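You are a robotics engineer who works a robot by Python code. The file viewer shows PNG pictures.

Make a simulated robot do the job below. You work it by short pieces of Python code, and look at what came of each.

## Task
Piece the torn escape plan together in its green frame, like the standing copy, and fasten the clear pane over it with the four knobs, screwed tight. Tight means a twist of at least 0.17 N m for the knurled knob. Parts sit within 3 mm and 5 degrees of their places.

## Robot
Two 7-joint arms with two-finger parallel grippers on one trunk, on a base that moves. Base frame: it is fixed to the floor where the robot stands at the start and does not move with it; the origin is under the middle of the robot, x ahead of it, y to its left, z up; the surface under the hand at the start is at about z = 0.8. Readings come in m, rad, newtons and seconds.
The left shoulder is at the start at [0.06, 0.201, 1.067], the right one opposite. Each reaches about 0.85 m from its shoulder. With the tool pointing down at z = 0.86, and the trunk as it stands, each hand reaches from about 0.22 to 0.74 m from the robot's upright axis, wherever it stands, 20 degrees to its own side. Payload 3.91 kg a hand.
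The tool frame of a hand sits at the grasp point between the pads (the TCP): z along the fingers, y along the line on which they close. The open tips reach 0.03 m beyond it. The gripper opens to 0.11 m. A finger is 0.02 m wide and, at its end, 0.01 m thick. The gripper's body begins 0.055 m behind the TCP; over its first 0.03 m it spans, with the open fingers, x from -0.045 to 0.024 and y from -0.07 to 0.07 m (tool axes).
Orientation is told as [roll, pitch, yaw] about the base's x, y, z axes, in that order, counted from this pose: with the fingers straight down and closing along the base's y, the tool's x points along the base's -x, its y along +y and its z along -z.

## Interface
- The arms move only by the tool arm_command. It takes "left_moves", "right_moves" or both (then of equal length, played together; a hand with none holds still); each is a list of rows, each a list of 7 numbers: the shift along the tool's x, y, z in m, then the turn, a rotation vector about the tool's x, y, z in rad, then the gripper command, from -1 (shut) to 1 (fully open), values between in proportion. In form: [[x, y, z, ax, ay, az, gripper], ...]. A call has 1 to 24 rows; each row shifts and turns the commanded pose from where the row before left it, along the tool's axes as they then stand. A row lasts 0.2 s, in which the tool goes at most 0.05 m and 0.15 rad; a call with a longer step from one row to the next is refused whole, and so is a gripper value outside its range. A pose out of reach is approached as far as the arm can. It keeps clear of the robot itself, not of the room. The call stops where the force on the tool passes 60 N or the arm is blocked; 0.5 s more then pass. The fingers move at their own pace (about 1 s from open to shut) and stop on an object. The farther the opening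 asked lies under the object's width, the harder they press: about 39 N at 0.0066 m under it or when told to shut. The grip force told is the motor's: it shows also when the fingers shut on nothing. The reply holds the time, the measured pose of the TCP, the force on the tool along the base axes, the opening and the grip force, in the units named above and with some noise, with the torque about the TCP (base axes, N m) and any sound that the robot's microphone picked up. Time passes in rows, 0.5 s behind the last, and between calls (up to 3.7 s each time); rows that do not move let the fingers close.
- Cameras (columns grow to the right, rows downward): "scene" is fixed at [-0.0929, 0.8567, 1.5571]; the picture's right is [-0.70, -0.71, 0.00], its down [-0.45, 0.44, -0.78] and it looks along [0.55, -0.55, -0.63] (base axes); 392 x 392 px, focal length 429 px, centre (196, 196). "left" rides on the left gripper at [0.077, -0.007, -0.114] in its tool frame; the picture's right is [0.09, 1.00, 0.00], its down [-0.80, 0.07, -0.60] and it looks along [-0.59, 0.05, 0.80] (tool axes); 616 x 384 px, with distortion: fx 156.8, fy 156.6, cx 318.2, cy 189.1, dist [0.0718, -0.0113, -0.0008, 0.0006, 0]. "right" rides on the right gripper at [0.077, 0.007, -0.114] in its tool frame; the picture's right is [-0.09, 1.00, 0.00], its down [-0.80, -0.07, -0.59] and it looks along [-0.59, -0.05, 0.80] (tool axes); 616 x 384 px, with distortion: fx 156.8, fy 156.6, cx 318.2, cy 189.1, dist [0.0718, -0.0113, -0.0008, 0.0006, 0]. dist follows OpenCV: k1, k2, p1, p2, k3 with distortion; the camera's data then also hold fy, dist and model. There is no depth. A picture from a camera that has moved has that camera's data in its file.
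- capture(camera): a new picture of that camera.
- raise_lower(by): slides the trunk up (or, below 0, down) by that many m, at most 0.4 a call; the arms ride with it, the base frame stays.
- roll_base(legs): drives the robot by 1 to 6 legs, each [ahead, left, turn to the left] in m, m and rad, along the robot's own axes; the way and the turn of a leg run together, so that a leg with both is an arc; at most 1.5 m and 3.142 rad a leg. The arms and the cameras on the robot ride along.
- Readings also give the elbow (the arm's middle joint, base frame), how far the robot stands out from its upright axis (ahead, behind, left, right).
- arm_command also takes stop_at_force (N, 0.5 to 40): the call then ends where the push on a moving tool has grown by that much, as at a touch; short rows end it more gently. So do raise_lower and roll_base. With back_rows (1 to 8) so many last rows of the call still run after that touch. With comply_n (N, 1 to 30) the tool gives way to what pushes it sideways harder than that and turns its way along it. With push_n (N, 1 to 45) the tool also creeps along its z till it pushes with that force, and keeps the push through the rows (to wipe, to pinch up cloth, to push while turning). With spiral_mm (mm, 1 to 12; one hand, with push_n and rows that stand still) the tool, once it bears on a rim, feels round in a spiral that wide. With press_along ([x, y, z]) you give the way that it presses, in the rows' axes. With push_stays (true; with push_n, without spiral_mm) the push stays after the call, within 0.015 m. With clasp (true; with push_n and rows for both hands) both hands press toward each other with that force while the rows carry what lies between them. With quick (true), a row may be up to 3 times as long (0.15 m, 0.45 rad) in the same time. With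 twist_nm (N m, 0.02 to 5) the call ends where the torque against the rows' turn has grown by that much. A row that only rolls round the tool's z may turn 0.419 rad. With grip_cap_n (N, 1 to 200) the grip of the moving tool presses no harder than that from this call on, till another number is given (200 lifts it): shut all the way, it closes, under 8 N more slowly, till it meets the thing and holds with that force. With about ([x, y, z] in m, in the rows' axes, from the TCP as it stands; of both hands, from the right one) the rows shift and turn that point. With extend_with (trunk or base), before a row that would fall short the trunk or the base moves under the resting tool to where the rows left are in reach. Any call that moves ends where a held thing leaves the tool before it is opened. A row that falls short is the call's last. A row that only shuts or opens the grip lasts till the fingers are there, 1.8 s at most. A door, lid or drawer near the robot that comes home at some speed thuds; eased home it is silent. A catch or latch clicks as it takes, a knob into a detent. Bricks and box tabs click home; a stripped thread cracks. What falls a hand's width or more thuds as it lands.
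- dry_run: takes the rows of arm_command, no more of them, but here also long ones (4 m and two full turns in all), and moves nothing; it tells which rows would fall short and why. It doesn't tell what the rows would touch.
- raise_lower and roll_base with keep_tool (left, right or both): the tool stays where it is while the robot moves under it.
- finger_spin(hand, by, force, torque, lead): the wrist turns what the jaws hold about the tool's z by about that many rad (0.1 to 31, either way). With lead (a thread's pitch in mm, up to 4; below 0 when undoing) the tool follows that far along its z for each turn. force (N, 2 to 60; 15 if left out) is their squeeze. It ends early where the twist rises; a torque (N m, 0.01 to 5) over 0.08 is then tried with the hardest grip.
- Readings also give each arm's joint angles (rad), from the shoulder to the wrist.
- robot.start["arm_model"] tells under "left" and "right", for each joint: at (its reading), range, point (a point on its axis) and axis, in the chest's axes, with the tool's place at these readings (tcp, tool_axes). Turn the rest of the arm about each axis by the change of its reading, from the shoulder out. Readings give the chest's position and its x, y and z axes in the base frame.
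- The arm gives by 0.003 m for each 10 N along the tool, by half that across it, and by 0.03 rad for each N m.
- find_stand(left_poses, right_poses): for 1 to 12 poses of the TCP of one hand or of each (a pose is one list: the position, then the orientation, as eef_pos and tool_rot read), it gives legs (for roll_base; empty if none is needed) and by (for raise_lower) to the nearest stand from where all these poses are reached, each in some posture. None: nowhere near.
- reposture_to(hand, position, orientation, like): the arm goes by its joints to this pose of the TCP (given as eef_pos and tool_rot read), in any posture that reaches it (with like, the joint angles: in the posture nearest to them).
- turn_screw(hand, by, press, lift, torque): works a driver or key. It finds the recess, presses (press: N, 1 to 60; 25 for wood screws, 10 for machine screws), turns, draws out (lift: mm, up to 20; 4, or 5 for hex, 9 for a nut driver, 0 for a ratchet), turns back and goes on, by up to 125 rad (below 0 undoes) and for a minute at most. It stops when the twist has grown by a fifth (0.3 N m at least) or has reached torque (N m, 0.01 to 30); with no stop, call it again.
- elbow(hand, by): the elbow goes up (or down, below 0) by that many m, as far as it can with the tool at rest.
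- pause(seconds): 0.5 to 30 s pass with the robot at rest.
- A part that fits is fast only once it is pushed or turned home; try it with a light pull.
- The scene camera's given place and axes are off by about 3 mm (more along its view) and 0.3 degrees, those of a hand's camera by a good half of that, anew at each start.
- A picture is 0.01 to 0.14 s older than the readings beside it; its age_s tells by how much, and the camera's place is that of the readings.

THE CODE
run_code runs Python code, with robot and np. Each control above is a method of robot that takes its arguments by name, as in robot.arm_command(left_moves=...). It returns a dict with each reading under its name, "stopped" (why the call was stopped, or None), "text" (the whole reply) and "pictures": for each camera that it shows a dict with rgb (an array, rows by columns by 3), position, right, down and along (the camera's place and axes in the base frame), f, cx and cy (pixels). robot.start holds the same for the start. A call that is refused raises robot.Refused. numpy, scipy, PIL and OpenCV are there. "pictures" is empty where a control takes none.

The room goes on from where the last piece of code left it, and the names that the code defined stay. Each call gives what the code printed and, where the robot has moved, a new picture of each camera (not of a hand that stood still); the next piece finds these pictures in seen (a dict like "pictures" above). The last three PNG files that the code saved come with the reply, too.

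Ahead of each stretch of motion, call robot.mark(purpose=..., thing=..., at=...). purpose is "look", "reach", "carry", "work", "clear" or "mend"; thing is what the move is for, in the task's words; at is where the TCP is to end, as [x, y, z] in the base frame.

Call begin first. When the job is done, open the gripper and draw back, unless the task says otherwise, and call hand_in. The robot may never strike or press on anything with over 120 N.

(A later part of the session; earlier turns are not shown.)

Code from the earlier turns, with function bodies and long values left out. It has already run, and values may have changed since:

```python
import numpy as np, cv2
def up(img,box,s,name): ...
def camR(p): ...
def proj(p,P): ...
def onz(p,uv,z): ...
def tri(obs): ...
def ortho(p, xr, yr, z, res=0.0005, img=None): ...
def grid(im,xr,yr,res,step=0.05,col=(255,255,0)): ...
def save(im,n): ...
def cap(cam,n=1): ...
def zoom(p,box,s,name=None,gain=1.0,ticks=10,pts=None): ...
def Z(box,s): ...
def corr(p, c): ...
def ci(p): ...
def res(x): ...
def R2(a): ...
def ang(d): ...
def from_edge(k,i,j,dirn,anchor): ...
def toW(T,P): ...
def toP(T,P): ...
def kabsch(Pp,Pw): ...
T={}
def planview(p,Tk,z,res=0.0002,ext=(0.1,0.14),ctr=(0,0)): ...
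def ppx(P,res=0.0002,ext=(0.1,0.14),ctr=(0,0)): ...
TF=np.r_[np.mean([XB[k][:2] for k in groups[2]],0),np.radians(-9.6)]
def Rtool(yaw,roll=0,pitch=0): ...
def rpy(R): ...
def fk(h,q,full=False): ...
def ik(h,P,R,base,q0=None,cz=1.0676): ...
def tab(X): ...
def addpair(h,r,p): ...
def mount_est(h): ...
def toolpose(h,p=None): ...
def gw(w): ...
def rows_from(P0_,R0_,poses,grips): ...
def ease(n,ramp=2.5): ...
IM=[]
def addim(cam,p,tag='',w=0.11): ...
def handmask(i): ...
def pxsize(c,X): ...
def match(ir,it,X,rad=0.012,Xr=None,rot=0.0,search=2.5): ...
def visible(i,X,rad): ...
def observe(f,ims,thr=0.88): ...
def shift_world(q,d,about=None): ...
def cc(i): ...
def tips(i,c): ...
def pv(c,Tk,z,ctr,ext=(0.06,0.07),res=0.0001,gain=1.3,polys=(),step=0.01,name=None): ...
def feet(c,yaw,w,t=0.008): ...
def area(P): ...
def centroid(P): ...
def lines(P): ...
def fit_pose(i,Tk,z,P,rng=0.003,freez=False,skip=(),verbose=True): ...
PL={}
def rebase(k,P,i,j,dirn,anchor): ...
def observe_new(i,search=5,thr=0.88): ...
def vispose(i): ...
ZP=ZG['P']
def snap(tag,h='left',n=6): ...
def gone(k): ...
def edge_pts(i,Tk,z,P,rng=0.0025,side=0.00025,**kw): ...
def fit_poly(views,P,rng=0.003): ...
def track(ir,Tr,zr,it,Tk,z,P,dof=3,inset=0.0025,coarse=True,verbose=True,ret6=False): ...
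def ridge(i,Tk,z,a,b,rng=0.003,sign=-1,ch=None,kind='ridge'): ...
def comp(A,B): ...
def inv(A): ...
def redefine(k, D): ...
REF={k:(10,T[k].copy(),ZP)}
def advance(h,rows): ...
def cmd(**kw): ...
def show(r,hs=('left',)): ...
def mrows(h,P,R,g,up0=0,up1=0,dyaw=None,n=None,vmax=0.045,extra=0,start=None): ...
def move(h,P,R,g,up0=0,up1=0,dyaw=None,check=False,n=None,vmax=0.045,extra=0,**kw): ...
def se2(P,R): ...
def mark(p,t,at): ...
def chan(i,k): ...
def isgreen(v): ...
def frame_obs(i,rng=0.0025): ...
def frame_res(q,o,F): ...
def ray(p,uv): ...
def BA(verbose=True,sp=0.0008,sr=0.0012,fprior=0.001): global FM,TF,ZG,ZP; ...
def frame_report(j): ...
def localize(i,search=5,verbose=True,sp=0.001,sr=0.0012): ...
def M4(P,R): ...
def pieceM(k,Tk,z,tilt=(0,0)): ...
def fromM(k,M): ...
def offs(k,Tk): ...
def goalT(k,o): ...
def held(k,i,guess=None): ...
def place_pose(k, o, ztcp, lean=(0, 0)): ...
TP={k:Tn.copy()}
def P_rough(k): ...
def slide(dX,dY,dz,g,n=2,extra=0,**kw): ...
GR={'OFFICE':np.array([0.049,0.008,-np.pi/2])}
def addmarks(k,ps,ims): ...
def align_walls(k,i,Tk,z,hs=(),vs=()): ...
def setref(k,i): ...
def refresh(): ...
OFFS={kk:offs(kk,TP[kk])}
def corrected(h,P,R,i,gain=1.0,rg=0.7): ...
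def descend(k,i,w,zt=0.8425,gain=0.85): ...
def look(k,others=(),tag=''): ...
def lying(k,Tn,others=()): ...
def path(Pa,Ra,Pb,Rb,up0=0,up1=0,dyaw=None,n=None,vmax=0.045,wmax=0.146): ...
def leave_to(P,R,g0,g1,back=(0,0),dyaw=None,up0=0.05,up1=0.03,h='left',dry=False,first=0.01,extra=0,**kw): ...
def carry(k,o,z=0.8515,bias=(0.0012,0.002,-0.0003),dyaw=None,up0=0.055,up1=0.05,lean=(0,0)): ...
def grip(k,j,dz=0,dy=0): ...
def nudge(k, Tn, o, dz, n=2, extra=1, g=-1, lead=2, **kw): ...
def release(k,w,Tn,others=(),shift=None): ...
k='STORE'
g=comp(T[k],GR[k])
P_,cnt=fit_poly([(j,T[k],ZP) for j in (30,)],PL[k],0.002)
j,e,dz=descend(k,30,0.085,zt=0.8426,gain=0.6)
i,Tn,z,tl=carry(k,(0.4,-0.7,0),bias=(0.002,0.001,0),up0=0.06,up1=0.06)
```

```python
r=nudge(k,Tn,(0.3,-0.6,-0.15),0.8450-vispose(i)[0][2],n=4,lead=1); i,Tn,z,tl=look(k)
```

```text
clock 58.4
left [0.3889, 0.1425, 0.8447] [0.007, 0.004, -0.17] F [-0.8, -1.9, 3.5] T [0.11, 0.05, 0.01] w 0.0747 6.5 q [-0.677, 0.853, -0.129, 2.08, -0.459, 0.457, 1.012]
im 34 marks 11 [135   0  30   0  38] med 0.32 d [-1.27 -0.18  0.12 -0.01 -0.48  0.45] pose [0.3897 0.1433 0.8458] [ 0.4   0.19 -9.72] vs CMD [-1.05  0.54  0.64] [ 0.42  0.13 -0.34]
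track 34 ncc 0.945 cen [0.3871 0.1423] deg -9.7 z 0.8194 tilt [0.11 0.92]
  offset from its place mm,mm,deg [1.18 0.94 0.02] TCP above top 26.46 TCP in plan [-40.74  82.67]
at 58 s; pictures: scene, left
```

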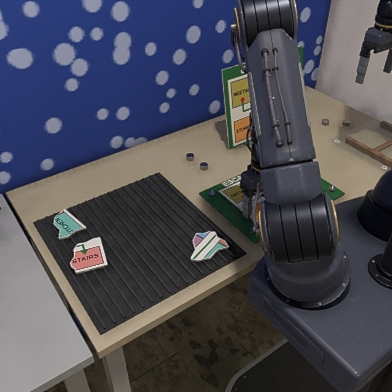

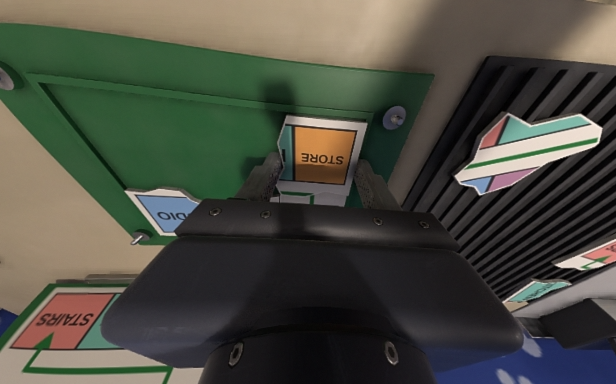

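```python
r=nudge(k,Tn,(-0.4,-0.6,0),-0.0002,n=2,lead=2); i,Tn,z,tl=look(k)
pv(cc(i),TF,ZP,(-0.04,0.075),(0.06,0.07),0.000125,gain=1.2,name='a.png',polys=[toP(TF,toW(TP[a],PL[a])) for a in TP]);
```

```text
clock 59.1
left [0.3873, 0.1428, 0.8433] [0.009, 0.002, -0.17] F [0.7, 0.0, 2.2] T [0.08, 0.01, -0.01] w 0.0746 6.1 q [-0.684, 0.855, -0.133, 2.082, -0.459, 0.454, 1.018]
im 35 marks 12 [134   0  30  58  35] med 0.32 d [ 0.98  0.05  1.23 -0.22  0.01 -0.4 ] pose [0.3888 0.1429 0.8454] [ 0.49  0.15 -9.72] vs CMD [-0.11  1.43  0.37] [ 0.51  0.06 -0.32]
track 35 ncc 0.945 cen [0.3863 0.142 ] deg -9.81 z 0.8191 tilt [0.14 1.31]
  offset from its place mm,mm,deg [ 0.46  0.53 -0.09] TCP above top 26.3 TCP in plan [-40.83  82.59]
at 59 s; pictures: scene, a.png
```

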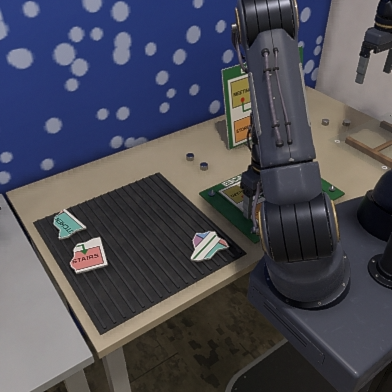

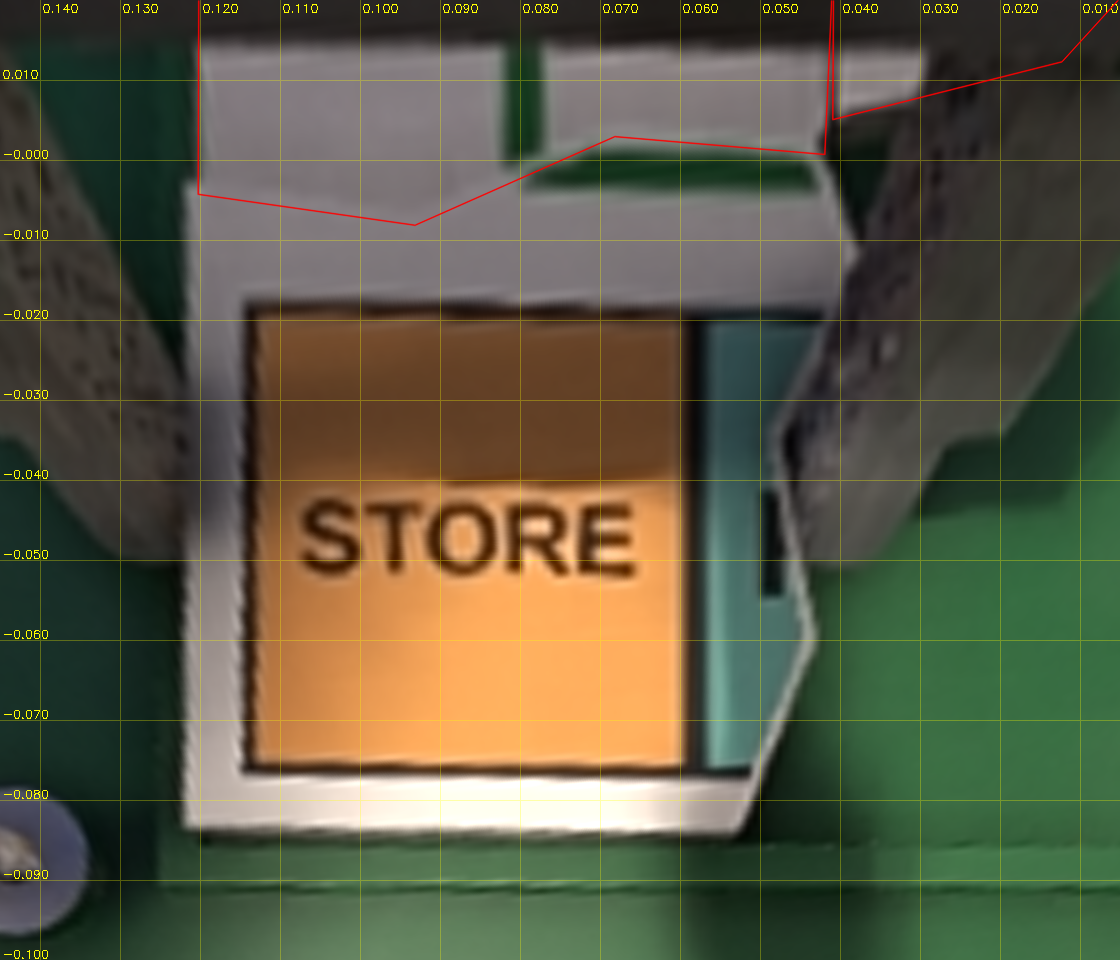

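```python
r=nudge(k,Tn,(-0.3,-0.6,0),0.0,n=2,lead=1); i,Tn,z,tl=look(k)
```

```text
clock 59.8
left [0.3878, 0.1409, 0.8434] [0.005, 0.004, -0.171] F [0.6, 0.7, 0.8] T [0.01, -0.02, 0.02] w 0.0746 6.7 q [-0.686, 0.859, -0.131, 2.082, -0.457, 0.45, 1.019]
  > left_mean force: [-0.08, 0.36, 0.07]
  > right_mean force: [0.22, -0.5, -0.04]
im 36 marks 12 [135   0  30  66  35] med 0.37 d [1.5  0.48 1.29 0.08 0.66 0.28] pose [0.3877 0.1416 0.8445] [ 0.31  0.15 -9.72] vs CMD [-0.33  1.11 -0.47] [ 0.33  0.09 -0.4 ]
track 36 ncc 0.945 cen [0.3851 0.1406] deg -9.81 z 0.8182 tilt [0.09 1.15]
  offset from its place mm,mm,deg [-0.46 -1.03 -0.08] TCP above top 26.3 TCP in plan [-40.83  82.67]
at 60 s; pictures: scene
```

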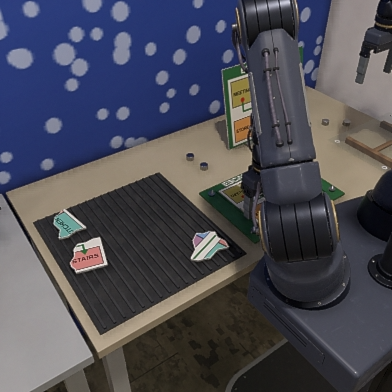

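```python
i,Tn,z,tl=release(k,0.081,Tn,shift=(0,1.3,0))
pv(cc(i),TF,ZP,(-0.04,0.075),(0.06,0.07),0.000125,gain=1.2,name='a.png',polys=[toP(TF,toW(TP[a],PL[a])) for a in TP]);
kk='KITCHEN'; T[kk],_=fit_pose(24,T[kk],ZP,PL[kk]); P_,cnt=fit_poly([(j,T[kk],ZP) for j in (7,9,10,17,18,24,25)],PL[kk],0.003); PL[kk]=P_; print(cnt,(P_*1000).round(1).tolist(),centroid(P_))
```

```text
clock 60.9
left [0.3864, 0.1425, 0.8439] [0.009, 0.001, -0.172] F [-0.1, -0.4, 1.8] T [0.01, -0.03, 0.0] w 0.0814 0.1 q [-0.688, 0.857, -0.134, 2.086, -0.459, 0.447, 1.021]
  > left_mean force: [0.33, -0.86, 1.36]
  > right_mean force: [0.24, 0.01, 0.17]
im 37 marks 11 [133   0  30  64  35] med 0.32 d [ 1.13 -0.54  0.32  0.83  1.12  1.2 ] pose [0.3873 0.1428 0.8444] [ 0.42  0.1  -9.7 ] vs CMD [-0.88  1.02 -0.58] [ 0.43  0.03 -0.39]
track 37 ncc 0.954 cen [0.3853 0.1414] deg -9.55 z 0.816 tilt [0.01 0.22]
STORE [-0.48 -0.25  0.17] height over flat -0.23
fit n 248 med 0.13 z 0.8162 {0: -0.05, 1: -0.03, 2: 0.06, 3: -0.79, 4: -0.13, 5: -0.0, 6: -0.06, 7: -0.06}
[480, 126, 147, 65, 130, 130, 105, 101] [[-86.1, -51.5], [-85.6, 49.0], [-62.3, 39.6], [-37.0, 43.9], [-15.8, 33.5], [-34.6, 9.6], [-34.9, -20.9], [-50.2, -41.1]] [-0.05957539  0.00218162]
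at 61 s; pictures: scene, left, a.png
```

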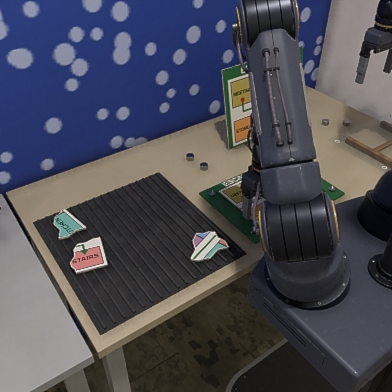

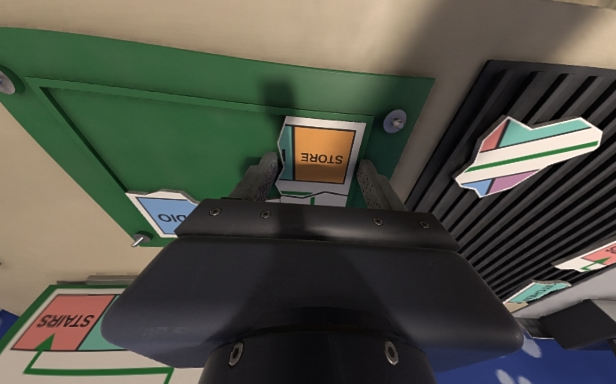

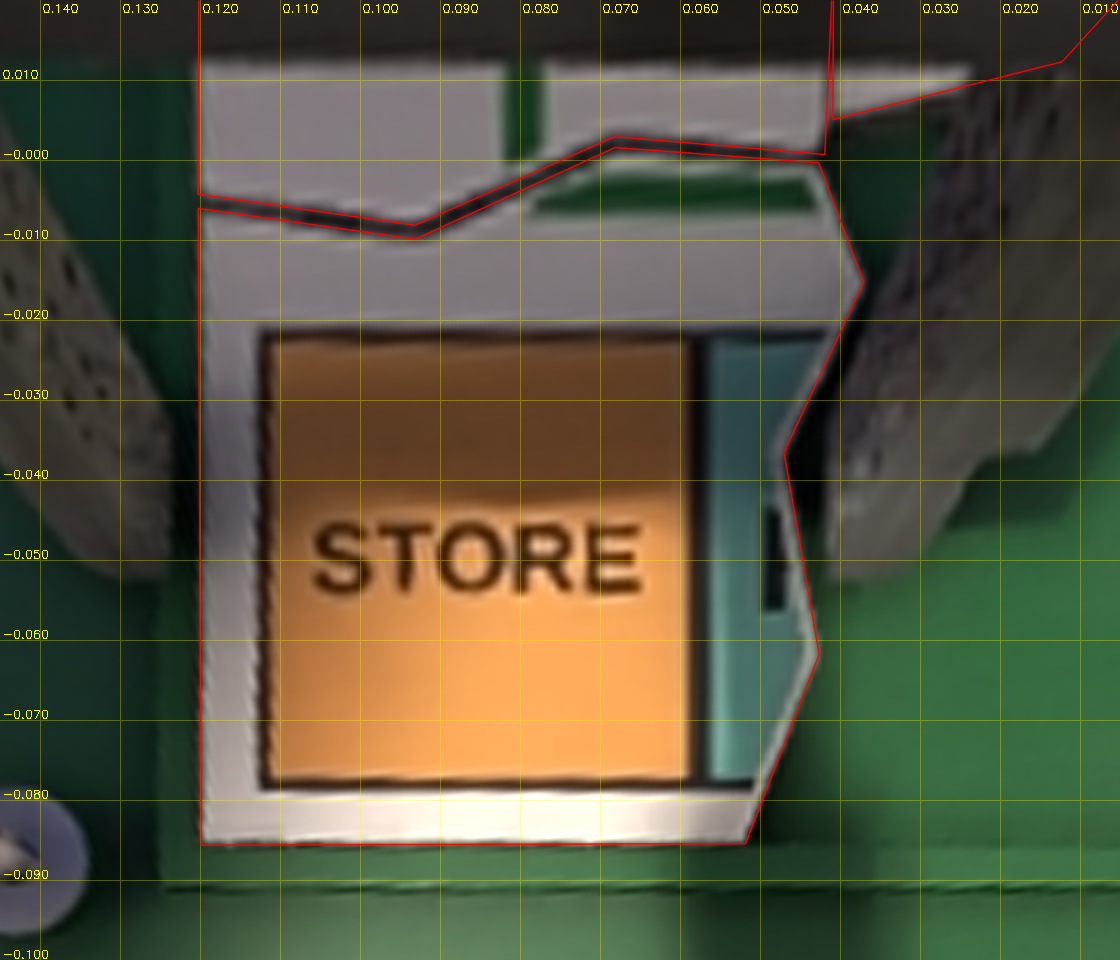

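```python
k='KITCHEN'; c=centroid(PL[k]); a=np.radians(-0.28); redefine(k,np.r_[c+[-0.00085,-0.0023]-R2(a)@c,a]); print((PL[k]*1000).round(1).tolist())
GR[k]=np.array([-0.0595,-0.0015,-np.pi/2])
g=comp(T[k],GR[k]); mark('reach','plan piece KITCHEN',[*g[:2],0.8428])
r=leave_to(np.r_[g[:2]+[0.0015,0],0.866],Rtool(g[2]),gw(0.081),gw(0.064),extra=1)
i=snap('KITCHEN hover'); localize(i); print(fit_pose(i,T[k],ZP,PL[k]),T[k])
pv(cc(i),T[k],ZP,(-0.055,0.0),(0.055,0.065),0.000125,polys=[PL[k]]+feet(GR[k][:2],GR[k][2],0.061),gain=1.2,name='a.png');
```

```text
[[-85.0, -49.4], [-85.0, 51.2], [-61.6, 41.9], [-36.4, 46.3], [-15.1, 36.0], [-33.8, 12.0], [-34.0, -18.5], [-49.1, -38.7]]
clock 65.1
left [0.7072, 0.5234, 0.8652] [0.004, 0.003, -0.003] F [0.5, 0.1, 0.5] T [-0.01, -0.02, 0.01] w 0.0659 0.0 q [0.37, 0.948, -0.068, 0.988, -0.304, 1.084, -0.119]
rows 17
im 38 marks 8 [0 0 0 0 0] med 0.17 d [ 0.2  -0.06 -1.49  0.67  0.78 -0.24] pose [0.7075 0.5238 0.8667] [ 0.14  0.06 -0.05] vs CMD [-0.09  0.02  0.7 ] [ 0.14  0.06 -0.34]
fit n 202 med 0.08 z 0.8162 {0: -0.0, 4: -0.11, 5: 0.04, 6: -0.03, 7: 0.26}
(array([0.70381297, 0.5831922 , 1.57790971]), np.float64(0.816248877762399)) [0.70424501 0.58327658 1.57591658]
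at 65 s; pictures: scene, left, a.png
```

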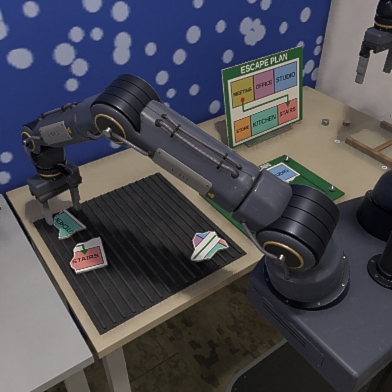

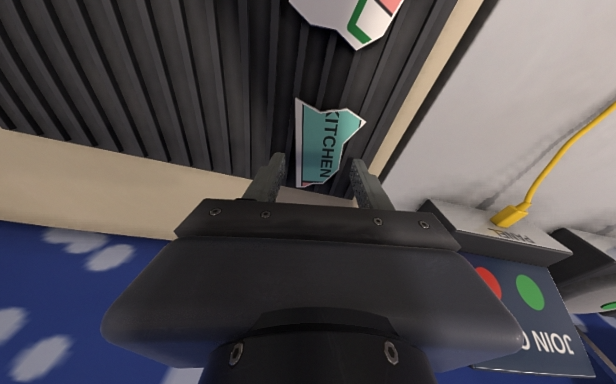

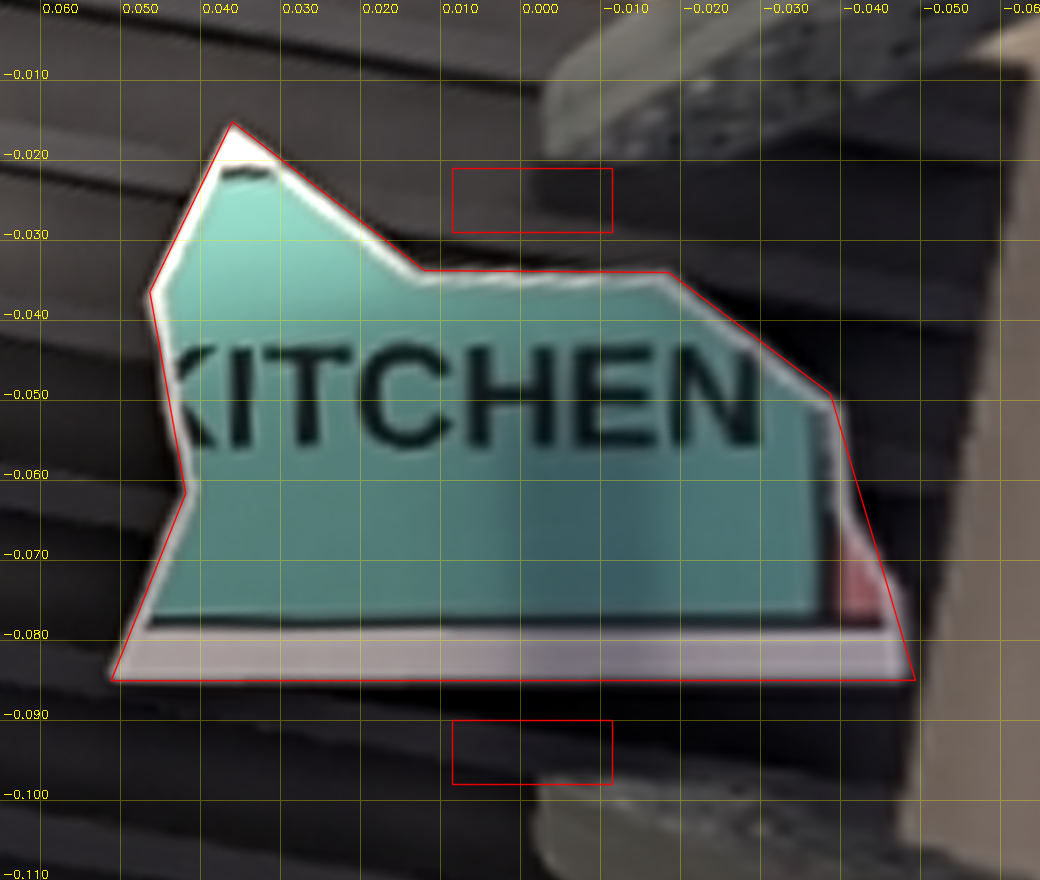

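```python
T[k],_=fit_pose(i,T[k],ZP,PL[k])
PL[k]=np.vstack([[(-0.085,-0.0482)],PL[k][1:7],[(-0.0505,-0.0403),(-0.064,-0.0416),(-0.074,-0.0474)]])
P_,cnt=fit_poly([(j,T[k],ZP) for j in (7,9,10,17,18,24,25,38)],PL[k],0.0018); PL[k]=P_; print(cnt)
redefine(k,align_walls(k,38,T[k],ZP,hs=[(-0.0775,0.042,-0.034)])); print((PL[k]*1000).round(1).tolist())
j,e,dz=descend(k,38,0.061,zt=0.8428,gain=0.6)
if abs(e[1])<0.002 and abs(dz)<0.002 and e[0]>-0.002: i=grip(k,j,dz=-0.7*dz if abs(dz)>0.0006 else 0,dy=-e[1] if abs(e[1])>0.001 else 0)
```

```text
fit n 202 med 0.08 z 0.8162 {0: -0.0, 4: -0.11, 5: 0.04, 6: -0.03, 7: 0.26}
[570, 126, 147, 65, 156, 156, 138, 43, 33, 27]
h [[-77.48, 42.0], [-77.6, -34.0]]
d [-0.04  0.   -0.09] res [0. 0.]
[[-84.9, -48.6], [-84.9, 50.9], [-61.5, 41.5], [-36.3, 46.0], [-15.2, 35.8], [-33.6, 12.0], [-33.9, -18.9], [-50.4, -40.4], [-63.7, -42.1], [-74.8, -48.2]]
clock 66.5
left [0.7057, 0.5229, 0.8424] [0.003, 0.004, 0.007] F [0.3, 0.4, -1.2] T [0.01, 0.0, -0.02] w 0.0628 0.1 q [0.38, 0.986, -0.073, 0.995, -0.304, 1.037, -0.108]
rows 6 err mm [-0.21 -0.49 -0.61] deg [ 0.23  0.23 -0.11]
im 39 marks 8 [0 0 0 0 0] med 0.28 d [-0.1  -0.14 -0.06  0.15 -0.36  0.73] pose [0.7057 0.5228 0.8425] [0.12 0.17 0.44] vs CMD [-0.04 -0.87  0.13] [ 0.22  0.22 -0.11]
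grip error along pad, across, deg [ 0.01 -0.88  0.12] z -0.29
clock 68.1
left [0.705, 0.5234, 0.8418] [-0.001, 0.003, 0.006] F [-0.4, -0.4, 0.0] T [0.04, 0.04, 0.01] w 0.05 10.7 q [0.384, 0.986, -0.072, 0.993, -0.302, 1.04, -0.112]
  > left_mean force: [-0.23, -0.05, 0.19]
  > right_mean force: [-0.07, 0.01, -0.03]
im 40 marks 2 [0 0 0 0 0] med 0.23 d [-0.04 -0.08  0.    0.42 -0.19  0.  ] pose [0.7056 0.5231 0.8421] [-0.06  0.22  0.35] vs CMD [-0.15 -0.5  -0.28] [ 0.03  0.26 -0.2 ]
track 40 ncc 0.986 cen [0.7001 0.5235] deg 90.52 z 0.8161 tilt [0.05 0.17]
  offset from its place mm,mm,deg [260.79 506.66 100.24] TCP above top 26.03 TCP in plan [-59.09  -1.43]
at 68 s; pictures: scene, left, c.png
```

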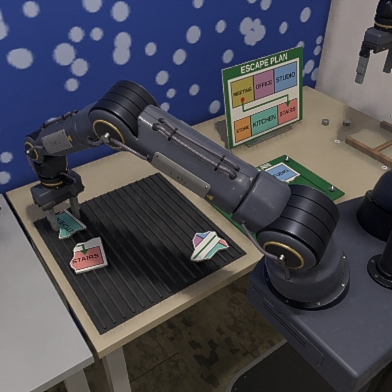

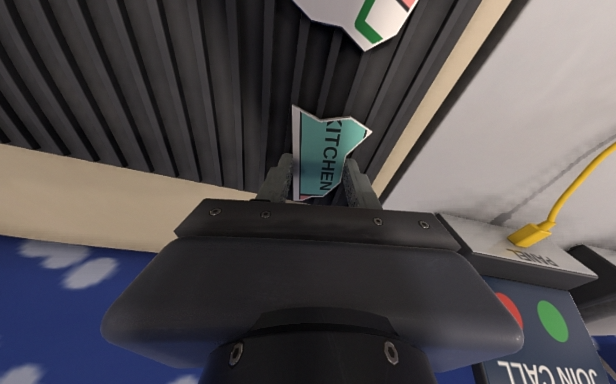

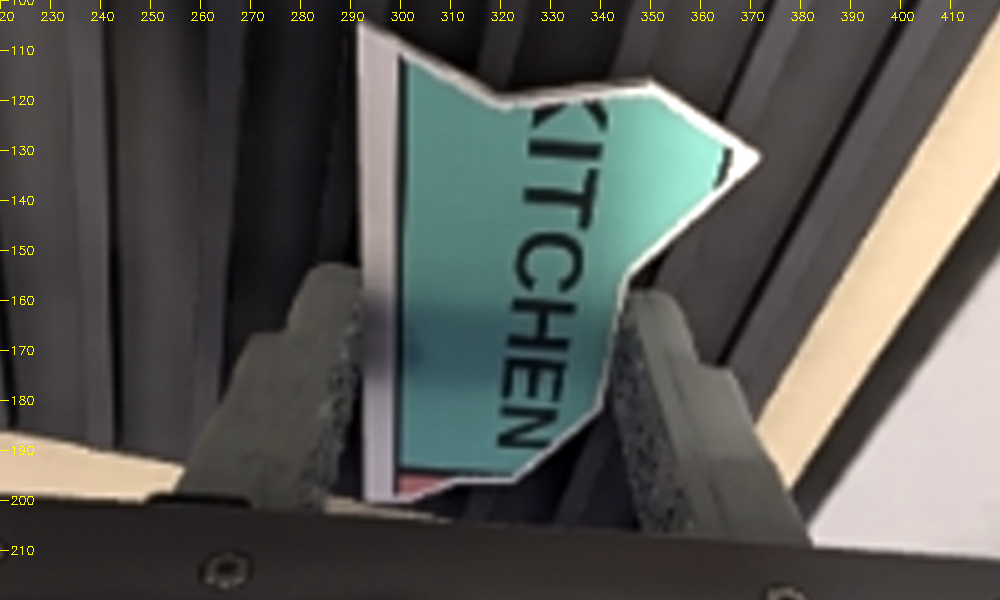

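```python
i,Tn,z,tl=carry(k,(1.2,-1.2,0),bias=(0.0015,0.0015,0),up0=0.06,up1=0.06)
kk='STORE'; Tm,_=track(*REF[kk],i,goalT(kk,OFFS[kk]),ZP,PL[kk],dof=4); dY=offs(kk,Tm)[1]-OFFS[kk][1]; print(offs(kk,Tm))
if abs(dY)<2 and abs(tl).max()<0.03:
    r=nudge(k,Tn,(1.0,-1.0+dY,0),0.8449-vispose(i)[0][2],n=4,lead=1); i,Tn,z,tl=look(k,['STORE'])
zoom(IM[i],(100,0,500,220),3.8,'c.png',ticks=20,gain=1.2); frame_report(i)
```

```text
clock 73.1
left [0.354, 0.065, 0.8509] [-0.002, -0.002, -1.748] F [0.0, -0.4, 0.4] T [0.0, 0.01, -0.01] w 0.05 10.9 q [-0.571, 0.965, 0.267, 1.948, -0.813, 0.672, -0.082]
rows 19
im 41 marks 9 [25  0  0  0  0] med 0.41 d [ 0.14  0.02 -0.98 -0.31  0.74  0.05] pose [0.3548 0.0653 0.8512] [  -0.11   -0.27 -100.11] vs CMD [-3.72  2.36 -0.3 ] [-0.24  0.16 -0.22]
track 41 ncc 0.976 cen [0.3562 0.0706] deg -9.92 z 0.8251 tilt [ 0.08 -0.31]
  offset from its place mm,mm,deg [-1.66  2.14 -0.2 ] TCP above top 26.07 TCP in plan [-59.08  -1.24]
track 41 ncc 0.959 cen [0.3851 0.1417] deg -9.7 z 0.816 tilt [0. 0.]
[-0.71  0.01  0.03]
clock 74.2
left [0.3575, 0.0608, 0.8448] [-0.002, -0.002, -1.748] F [-0.5, 0.1, -0.4] T [-0.02, 0.0, 0.02] w 0.05 10.5 q [-0.571, 0.99, 0.26, 1.927, -0.819, 0.667, -0.086]
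im 42 marks 8 [27  0  0  0  0] med 0.27 d [-0.46  0.32 -0.21 -0.3   0.93 -0.37] pose [0.3585 0.0607 0.8452] [  -0.22   -0.2  -100.05] vs CMD [-2.28  0.98 -0.02] [-0.16  0.26 -0.36]
track 42 ncc 0.977 cen [0.3597 0.0659] deg -9.86 z 0.8191 tilt [-0.03 -0.23]
  offset from its place mm,mm,deg [ 2.62 -1.81 -0.13] TCP above top 26.06 TCP in plan [-59.03  -1.27]
  STORE [-0.65 -0.16  0.13]
42 {(0, -1, 0): (25, -0.02), (0, 1, 0): (2, 0.37)}
at 74 s; pictures: scene, left, c.png
```

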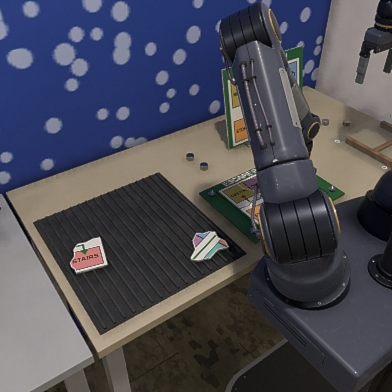

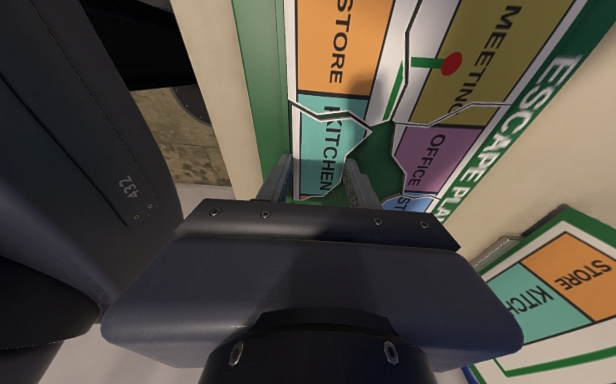

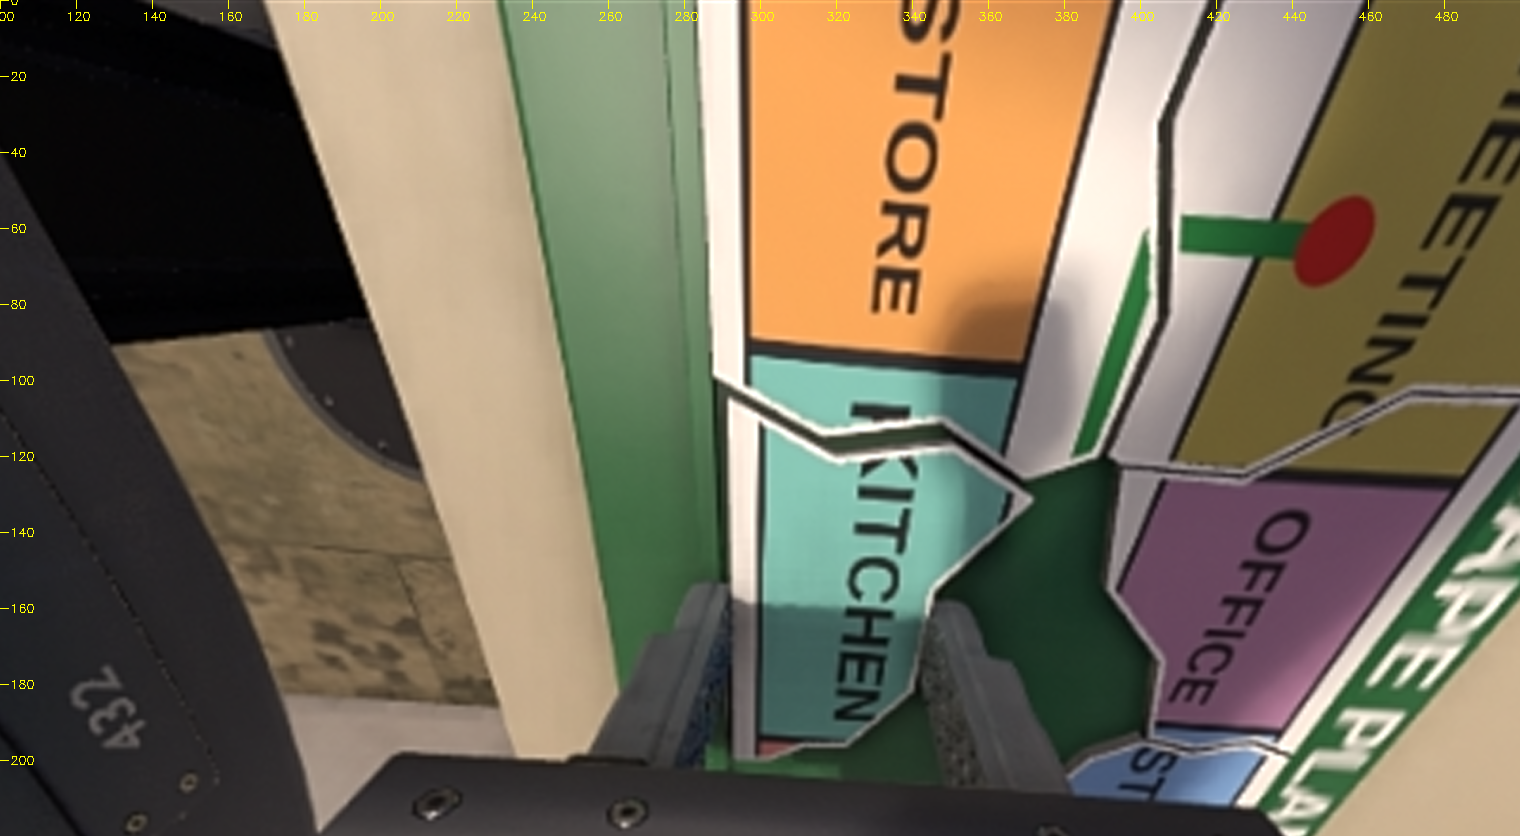

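```python
r=nudge(k,Tn,(-0.9,1.4,0),-0.0007,n=3,lead=3); i,Tn,z,tl=look(k,['STORE'])
o=offs(k,Tn)
if o[0]<0.0 and o[0]>-0.95 and o[1]>0.6: i,Tn,z,tl=release(k,0.056,Tn,['STORE','OFFICE','MEETING'])
pv(cc(i),TF,ZP,(-0.02,0.02),(0.075,0.095),0.00015,gain=1.2,name='a.png',polys=[toP(TF,toW(TP[a],PL[a])) for a in TP]);
kk='STAIRS'; T[kk],_=fit_pose(17,T[kk],ZP,PL[kk]); pv(cc(17),T[kk],ZP,(-0.04,-0.08),(0.06,0.06),0.000125,polys=[PL[kk],(PL['KITCHEN'],(0,255,0))],gain=1.2,name='b.png');
```

```text
clock 75.1
left [0.3558, 0.0644, 0.8438] [-0.004, -0.002, -1.748] F [0.2, -1.1, 1.1] T [0.0, 0.04, 0.0] w 0.05 10.5 q [-0.571, 0.984, 0.257, 1.943, -0.822, 0.656, -0.079]
im 43 marks 8 [25  0  0  0  0] med 0.28 d [-0.03  0.37  0.31  0.69  0.46  0.4 ] pose [0.3561 0.0644 0.8445] [  -0.19   -0.24 -100.05] vs CMD [-1.74  0.98 -0.01] [-0.2   0.23 -0.5 ]
track 43 ncc 0.976 cen [0.3574 0.0697] deg -9.87 z 0.8184 tilt [-0.02 -0.29]
  offset from its place mm,mm,deg [-0.33  1.47 -0.14] TCP above top 26.08 TCP in plan [-59.04  -1.25]
  STORE [-0.68 -0.14  0.08]
clock 75.7
left [0.356, 0.0642, 0.8438] [0.0, 0.005, -1.747] F [1.2, 0.5, 2.4] T [-0.01, 0.03, 0.03] w 0.0559 0.1 q [-0.578, 0.986, 0.253, 1.939, -0.822, 0.663, -0.075]
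  > left_mean force: [0.75, -0.22, 2.32]
  > right_mean force: [-0.24, -0.07, 0.1]
im 44 marks 8 [26  0  0  0  0] med 0.27 d [-0.46  0.77  0.59 -0.12 -0.4   0.13] pose [0.3562 0.0646 0.8446] [  -0.01    0.17 -100.12] vs CMD [-1.63  1.15  0.1 ] [ 0.17 -0.02 -0.56]
track 44 ncc 0.974 cen [0.3574 0.0701] deg -9.74 z 0.8164 tilt [0.23 0.13]
KITCHEN [-0.39  1.89 -0.02] height over flat 0.1
  STORE [-0.63  0.18 -0.12]
  OFFICE [ 0.47  1.27 -0.23]
  MEETING [ 0.48  0.04 -0.23]
fit n 207 med 0.09 z 0.8162 {0: 0.03, 1: -0.45, 3: -0.2, 5: 0.09, 8: -0.06}
at 76 s; pictures: scene, left, a.png, b.png
```

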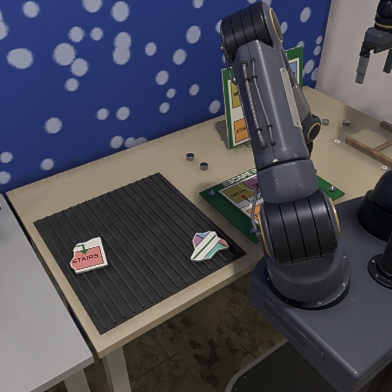

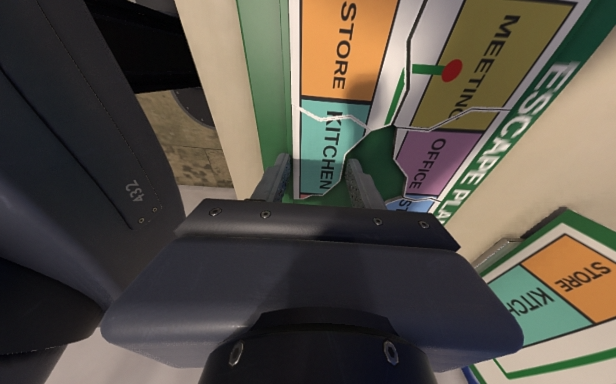

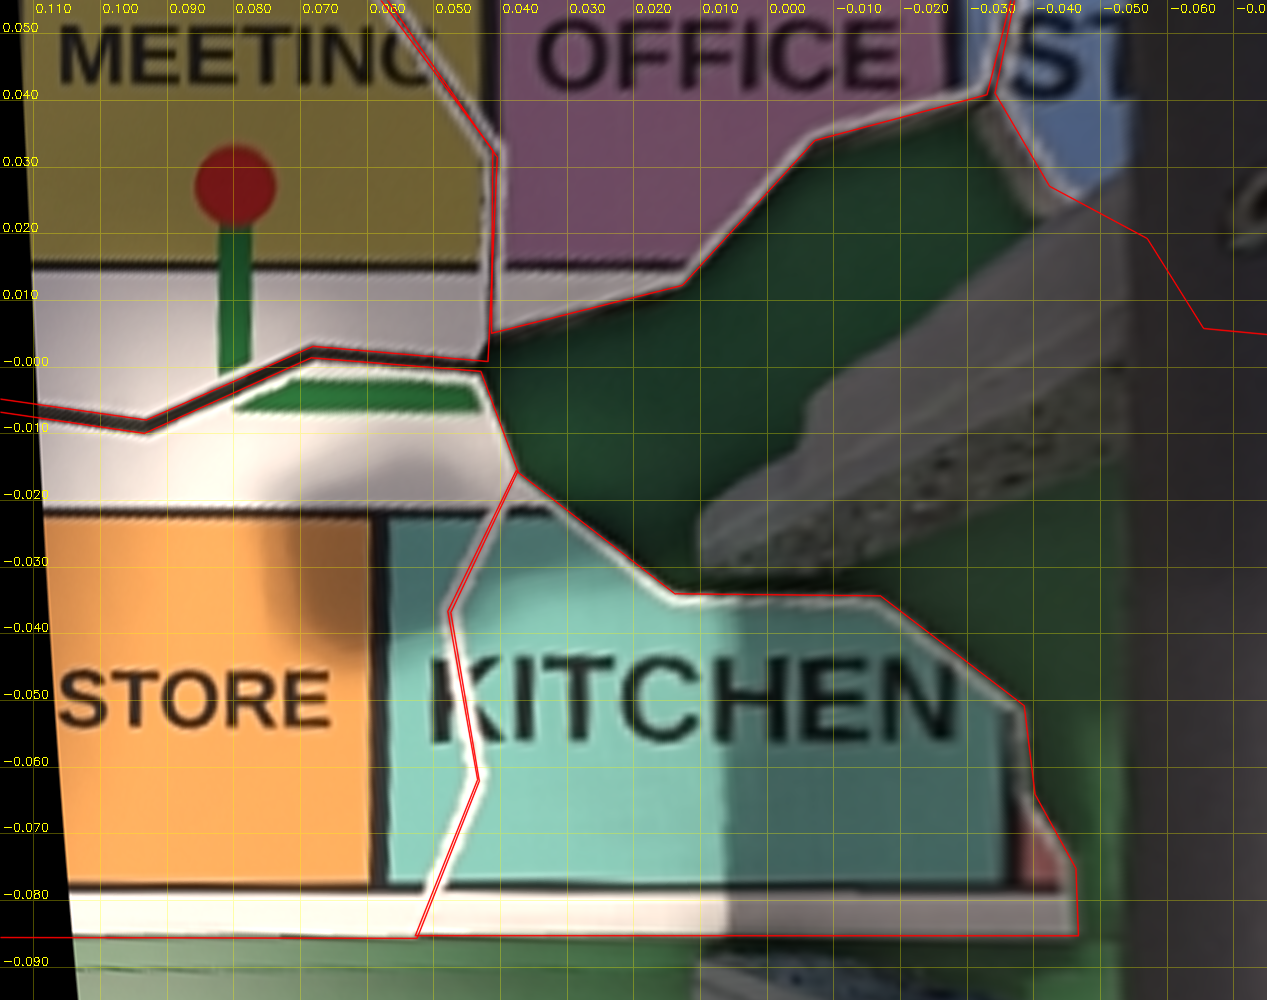

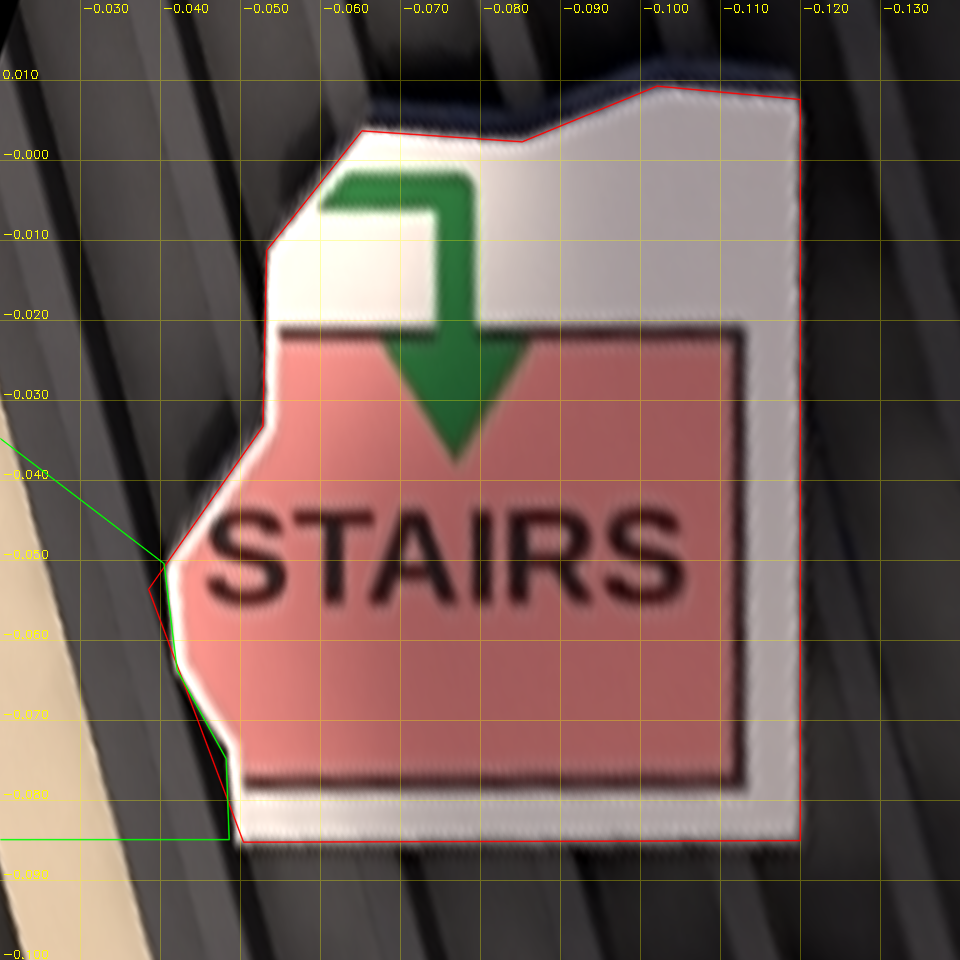

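```python
k='STAIRS'; OFFS['STORE']=np.array([-0.6,0.1,-0.05])
PL[k]=np.vstack([PL[k][:1],[(-0.085,-0.0495),(-0.0742,-0.0487),(-0.0635,-0.0422),(-0.0505,-0.0406)],PL[k][3:]])
P_,cnt=fit_poly([(j,T[k],ZP) for j in (7,9,10,17,18,24,25,38,39)],PL[k],0.0018); PL[k]=P_; print(cnt)
redefine(k,align_walls(k,17,T[k],ZP,hs=[(-0.0775,-0.054,-0.108)],vs=[(-0.1124,-0.074,-0.025)])); print((PL[k]*1000).round(1).tolist())
GR[k]=np.array([-0.021,-0.0866,0])
g=comp(T[k],GR[k]); mark('reach','plan piece STAIRS',[*g[:2],0.8428])
r=leave_to(np.r_[g[:2]+[0.001,0],0.866],Rtool(g[2]),gw(0.056),gw(0.08),extra=1)
i=snap('STAIRS hover'); localize(i); Tn,_=fit_pose(i,T[k],ZP,PL[k]); print(Tn,T[k])
pv(cc(i),T[k],ZP,(-0.04,-0.085),(0.06,0.06),0.000125,polys=[PL[k]]+feet(GR[k][:2],GR[k][2],0.077),gain=1.2,name='a.png');
```

```text
[172, 14, 16, 18, 17, 76, 78, 105, 84, 78, 387]
h [[-77.78, -54.0], [-77.63, -108.0]]
v [[-74.0, -112.29], [-25.0, -112.25]]
d [-0.2   0.15  0.11] res [ 0.03 -0.03 -0.03  0.03]
[[-84.9, -120.0], [-84.9, -49.5], [-73.7, -48.5], [-63.1, -41.9], [-49.7, -40.8], [-32.8, -53.2], [-11.2, -53.6], [4.1, -65.8], [2.6, -85.0], [9.5, -102.6], [7.8, -120.1]]
clock 79.9
left [0.5882, 0.537, 0.8671] [0.003, 0.001, -0.436] F [0.4, 0.0, 0.2] T [-0.02, -0.01, -0.03] w 0.08 0.0 q [0.468, 0.653, -0.038, 1.55, -0.4, 0.806, -0.511]
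rows 17
im 45 marks 10 [16  2  0  2 20] med 0.19 d [ 0.16 -0.13 -1.07 -0.91 -0.86 -1.08] pose [0.5895 0.5381 0.8671] [ -0.03   0.07 -24.89] vs CMD [0.65 1.31 1.13] [-0.    0.07 -0.18]
fit n 202 med 0.1 z 0.8162 {1: -0.03, 2: -0.04, 3: 0.01, 4: -0.18, 5: 0.07, 6: 0.09, 7: 0.04, 8: -0.08, 9: 0.1, 10: -0.0}
[ 0.64303328  0.60690081 -0.42870491] [ 0.64316914  0.6066628  -0.43125839]
at 80 s; pictures: scene, left, a.png
```

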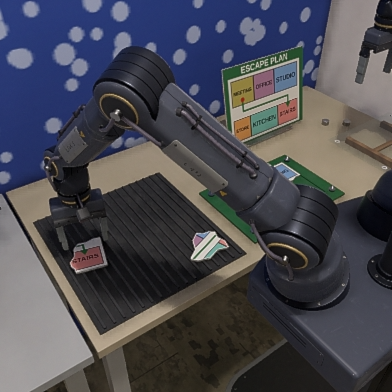

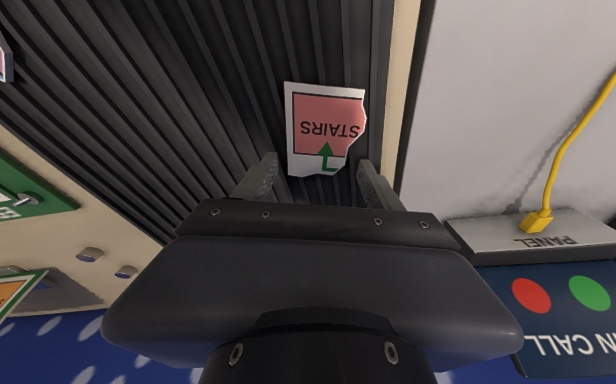

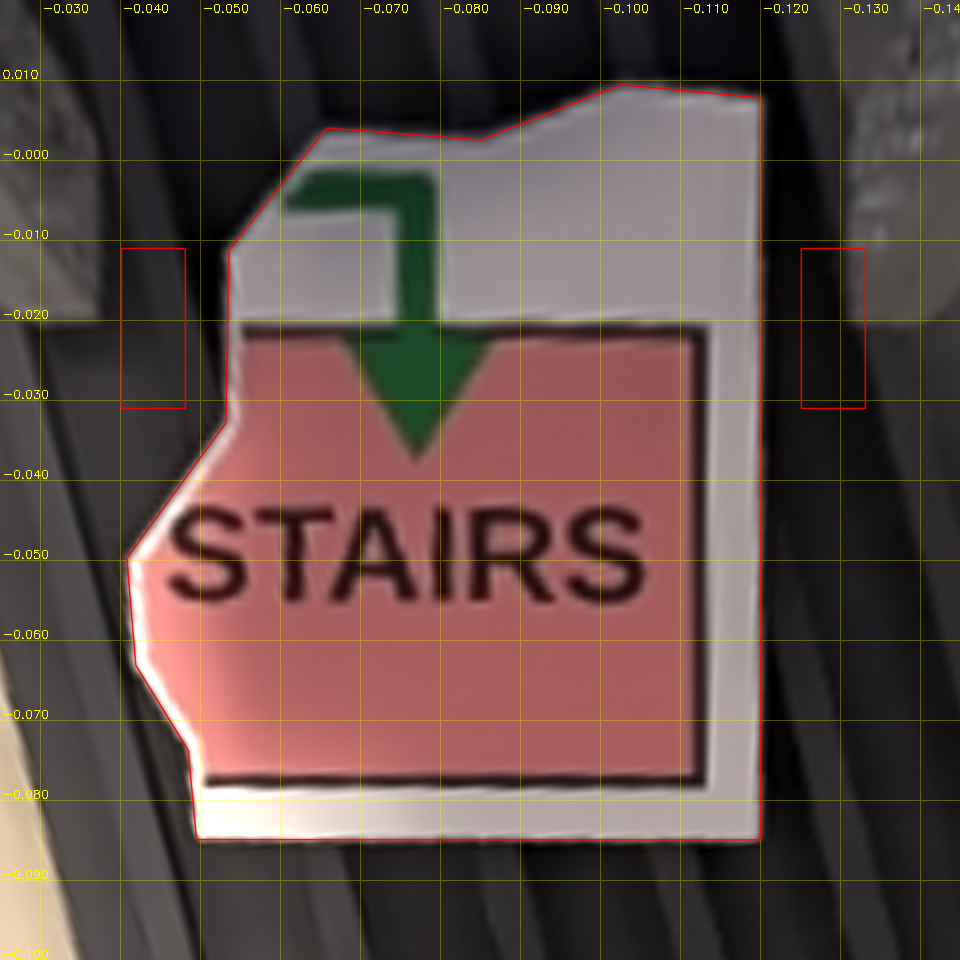

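```python
j,e,dz=descend(k,45,0.077,zt=0.8430,gain=0.6)
if abs(e[1])<0.002 and abs(dz)<0.002 and e[0]>-0.0016: i=grip(k,j,dz=-0.7*dz if abs(dz)>0.0006 else 0,dy=-e[1] if abs(e[1])>0.001 else 0)
```

```text
clock 81.2
left [0.5877, 0.5346, 0.8406] [0.003, 0.002, -0.436] F [-0.4, 0.0, 1.2] T [0.01, -0.05, 0.0] w 0.0772 0.1 q [0.496, 0.702, -0.019, 1.56, -0.438, 0.754, -0.478]
rows 6 err mm [-0.41 -0.83 -0.49] deg [-0.06  0.21 -0.28]
im 46 marks 9 [16  0  0  0  8] med 0.2 d [ 1.14 -0.21 -0.2   0.31  0.53 -0.34] pose [0.5874 0.5358 0.8415] [ -0.06   0.13 -24.88] vs CMD [-0.08 -0.19 -0.85] [ 0.    0.2  -0.29]
grip error along pad, across, deg [-0.02 -1.09 -0.17] z -1.53
clock 83.2
left [0.5867, 0.5356, 0.8423] [-0.004, -0.001, -0.434] F [-0.2, 0.0, -0.4] T [0.06, 0.05, 0.0] w 0.0661 7.6 q [0.501, 0.698, -0.014, 1.555, -0.431, 0.759, -0.487]
im 47 marks 0 [16  1  0  0  7] med 0.17 d [-0.23  0.15 -0.26 -0.37 -0.4   0.52] pose [0.5885 0.5365 0.8434] [ -0.29  -0.05 -24.88] vs CMD [ 0.52 -0.48 -0.04] [-0.28  0.13 -0.29]
track 47 ncc 0.99 cen [0.5697 0.5464] deg -24.75 z 0.8167 tilt [-0.16  0.02]
  offset from its place mm,mm,deg [111.21 596.45 -15.02] TCP above top 26.68 TCP in plan [-20.25 -86.25]
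at 83 s; pictures: scene, left, c.png
```

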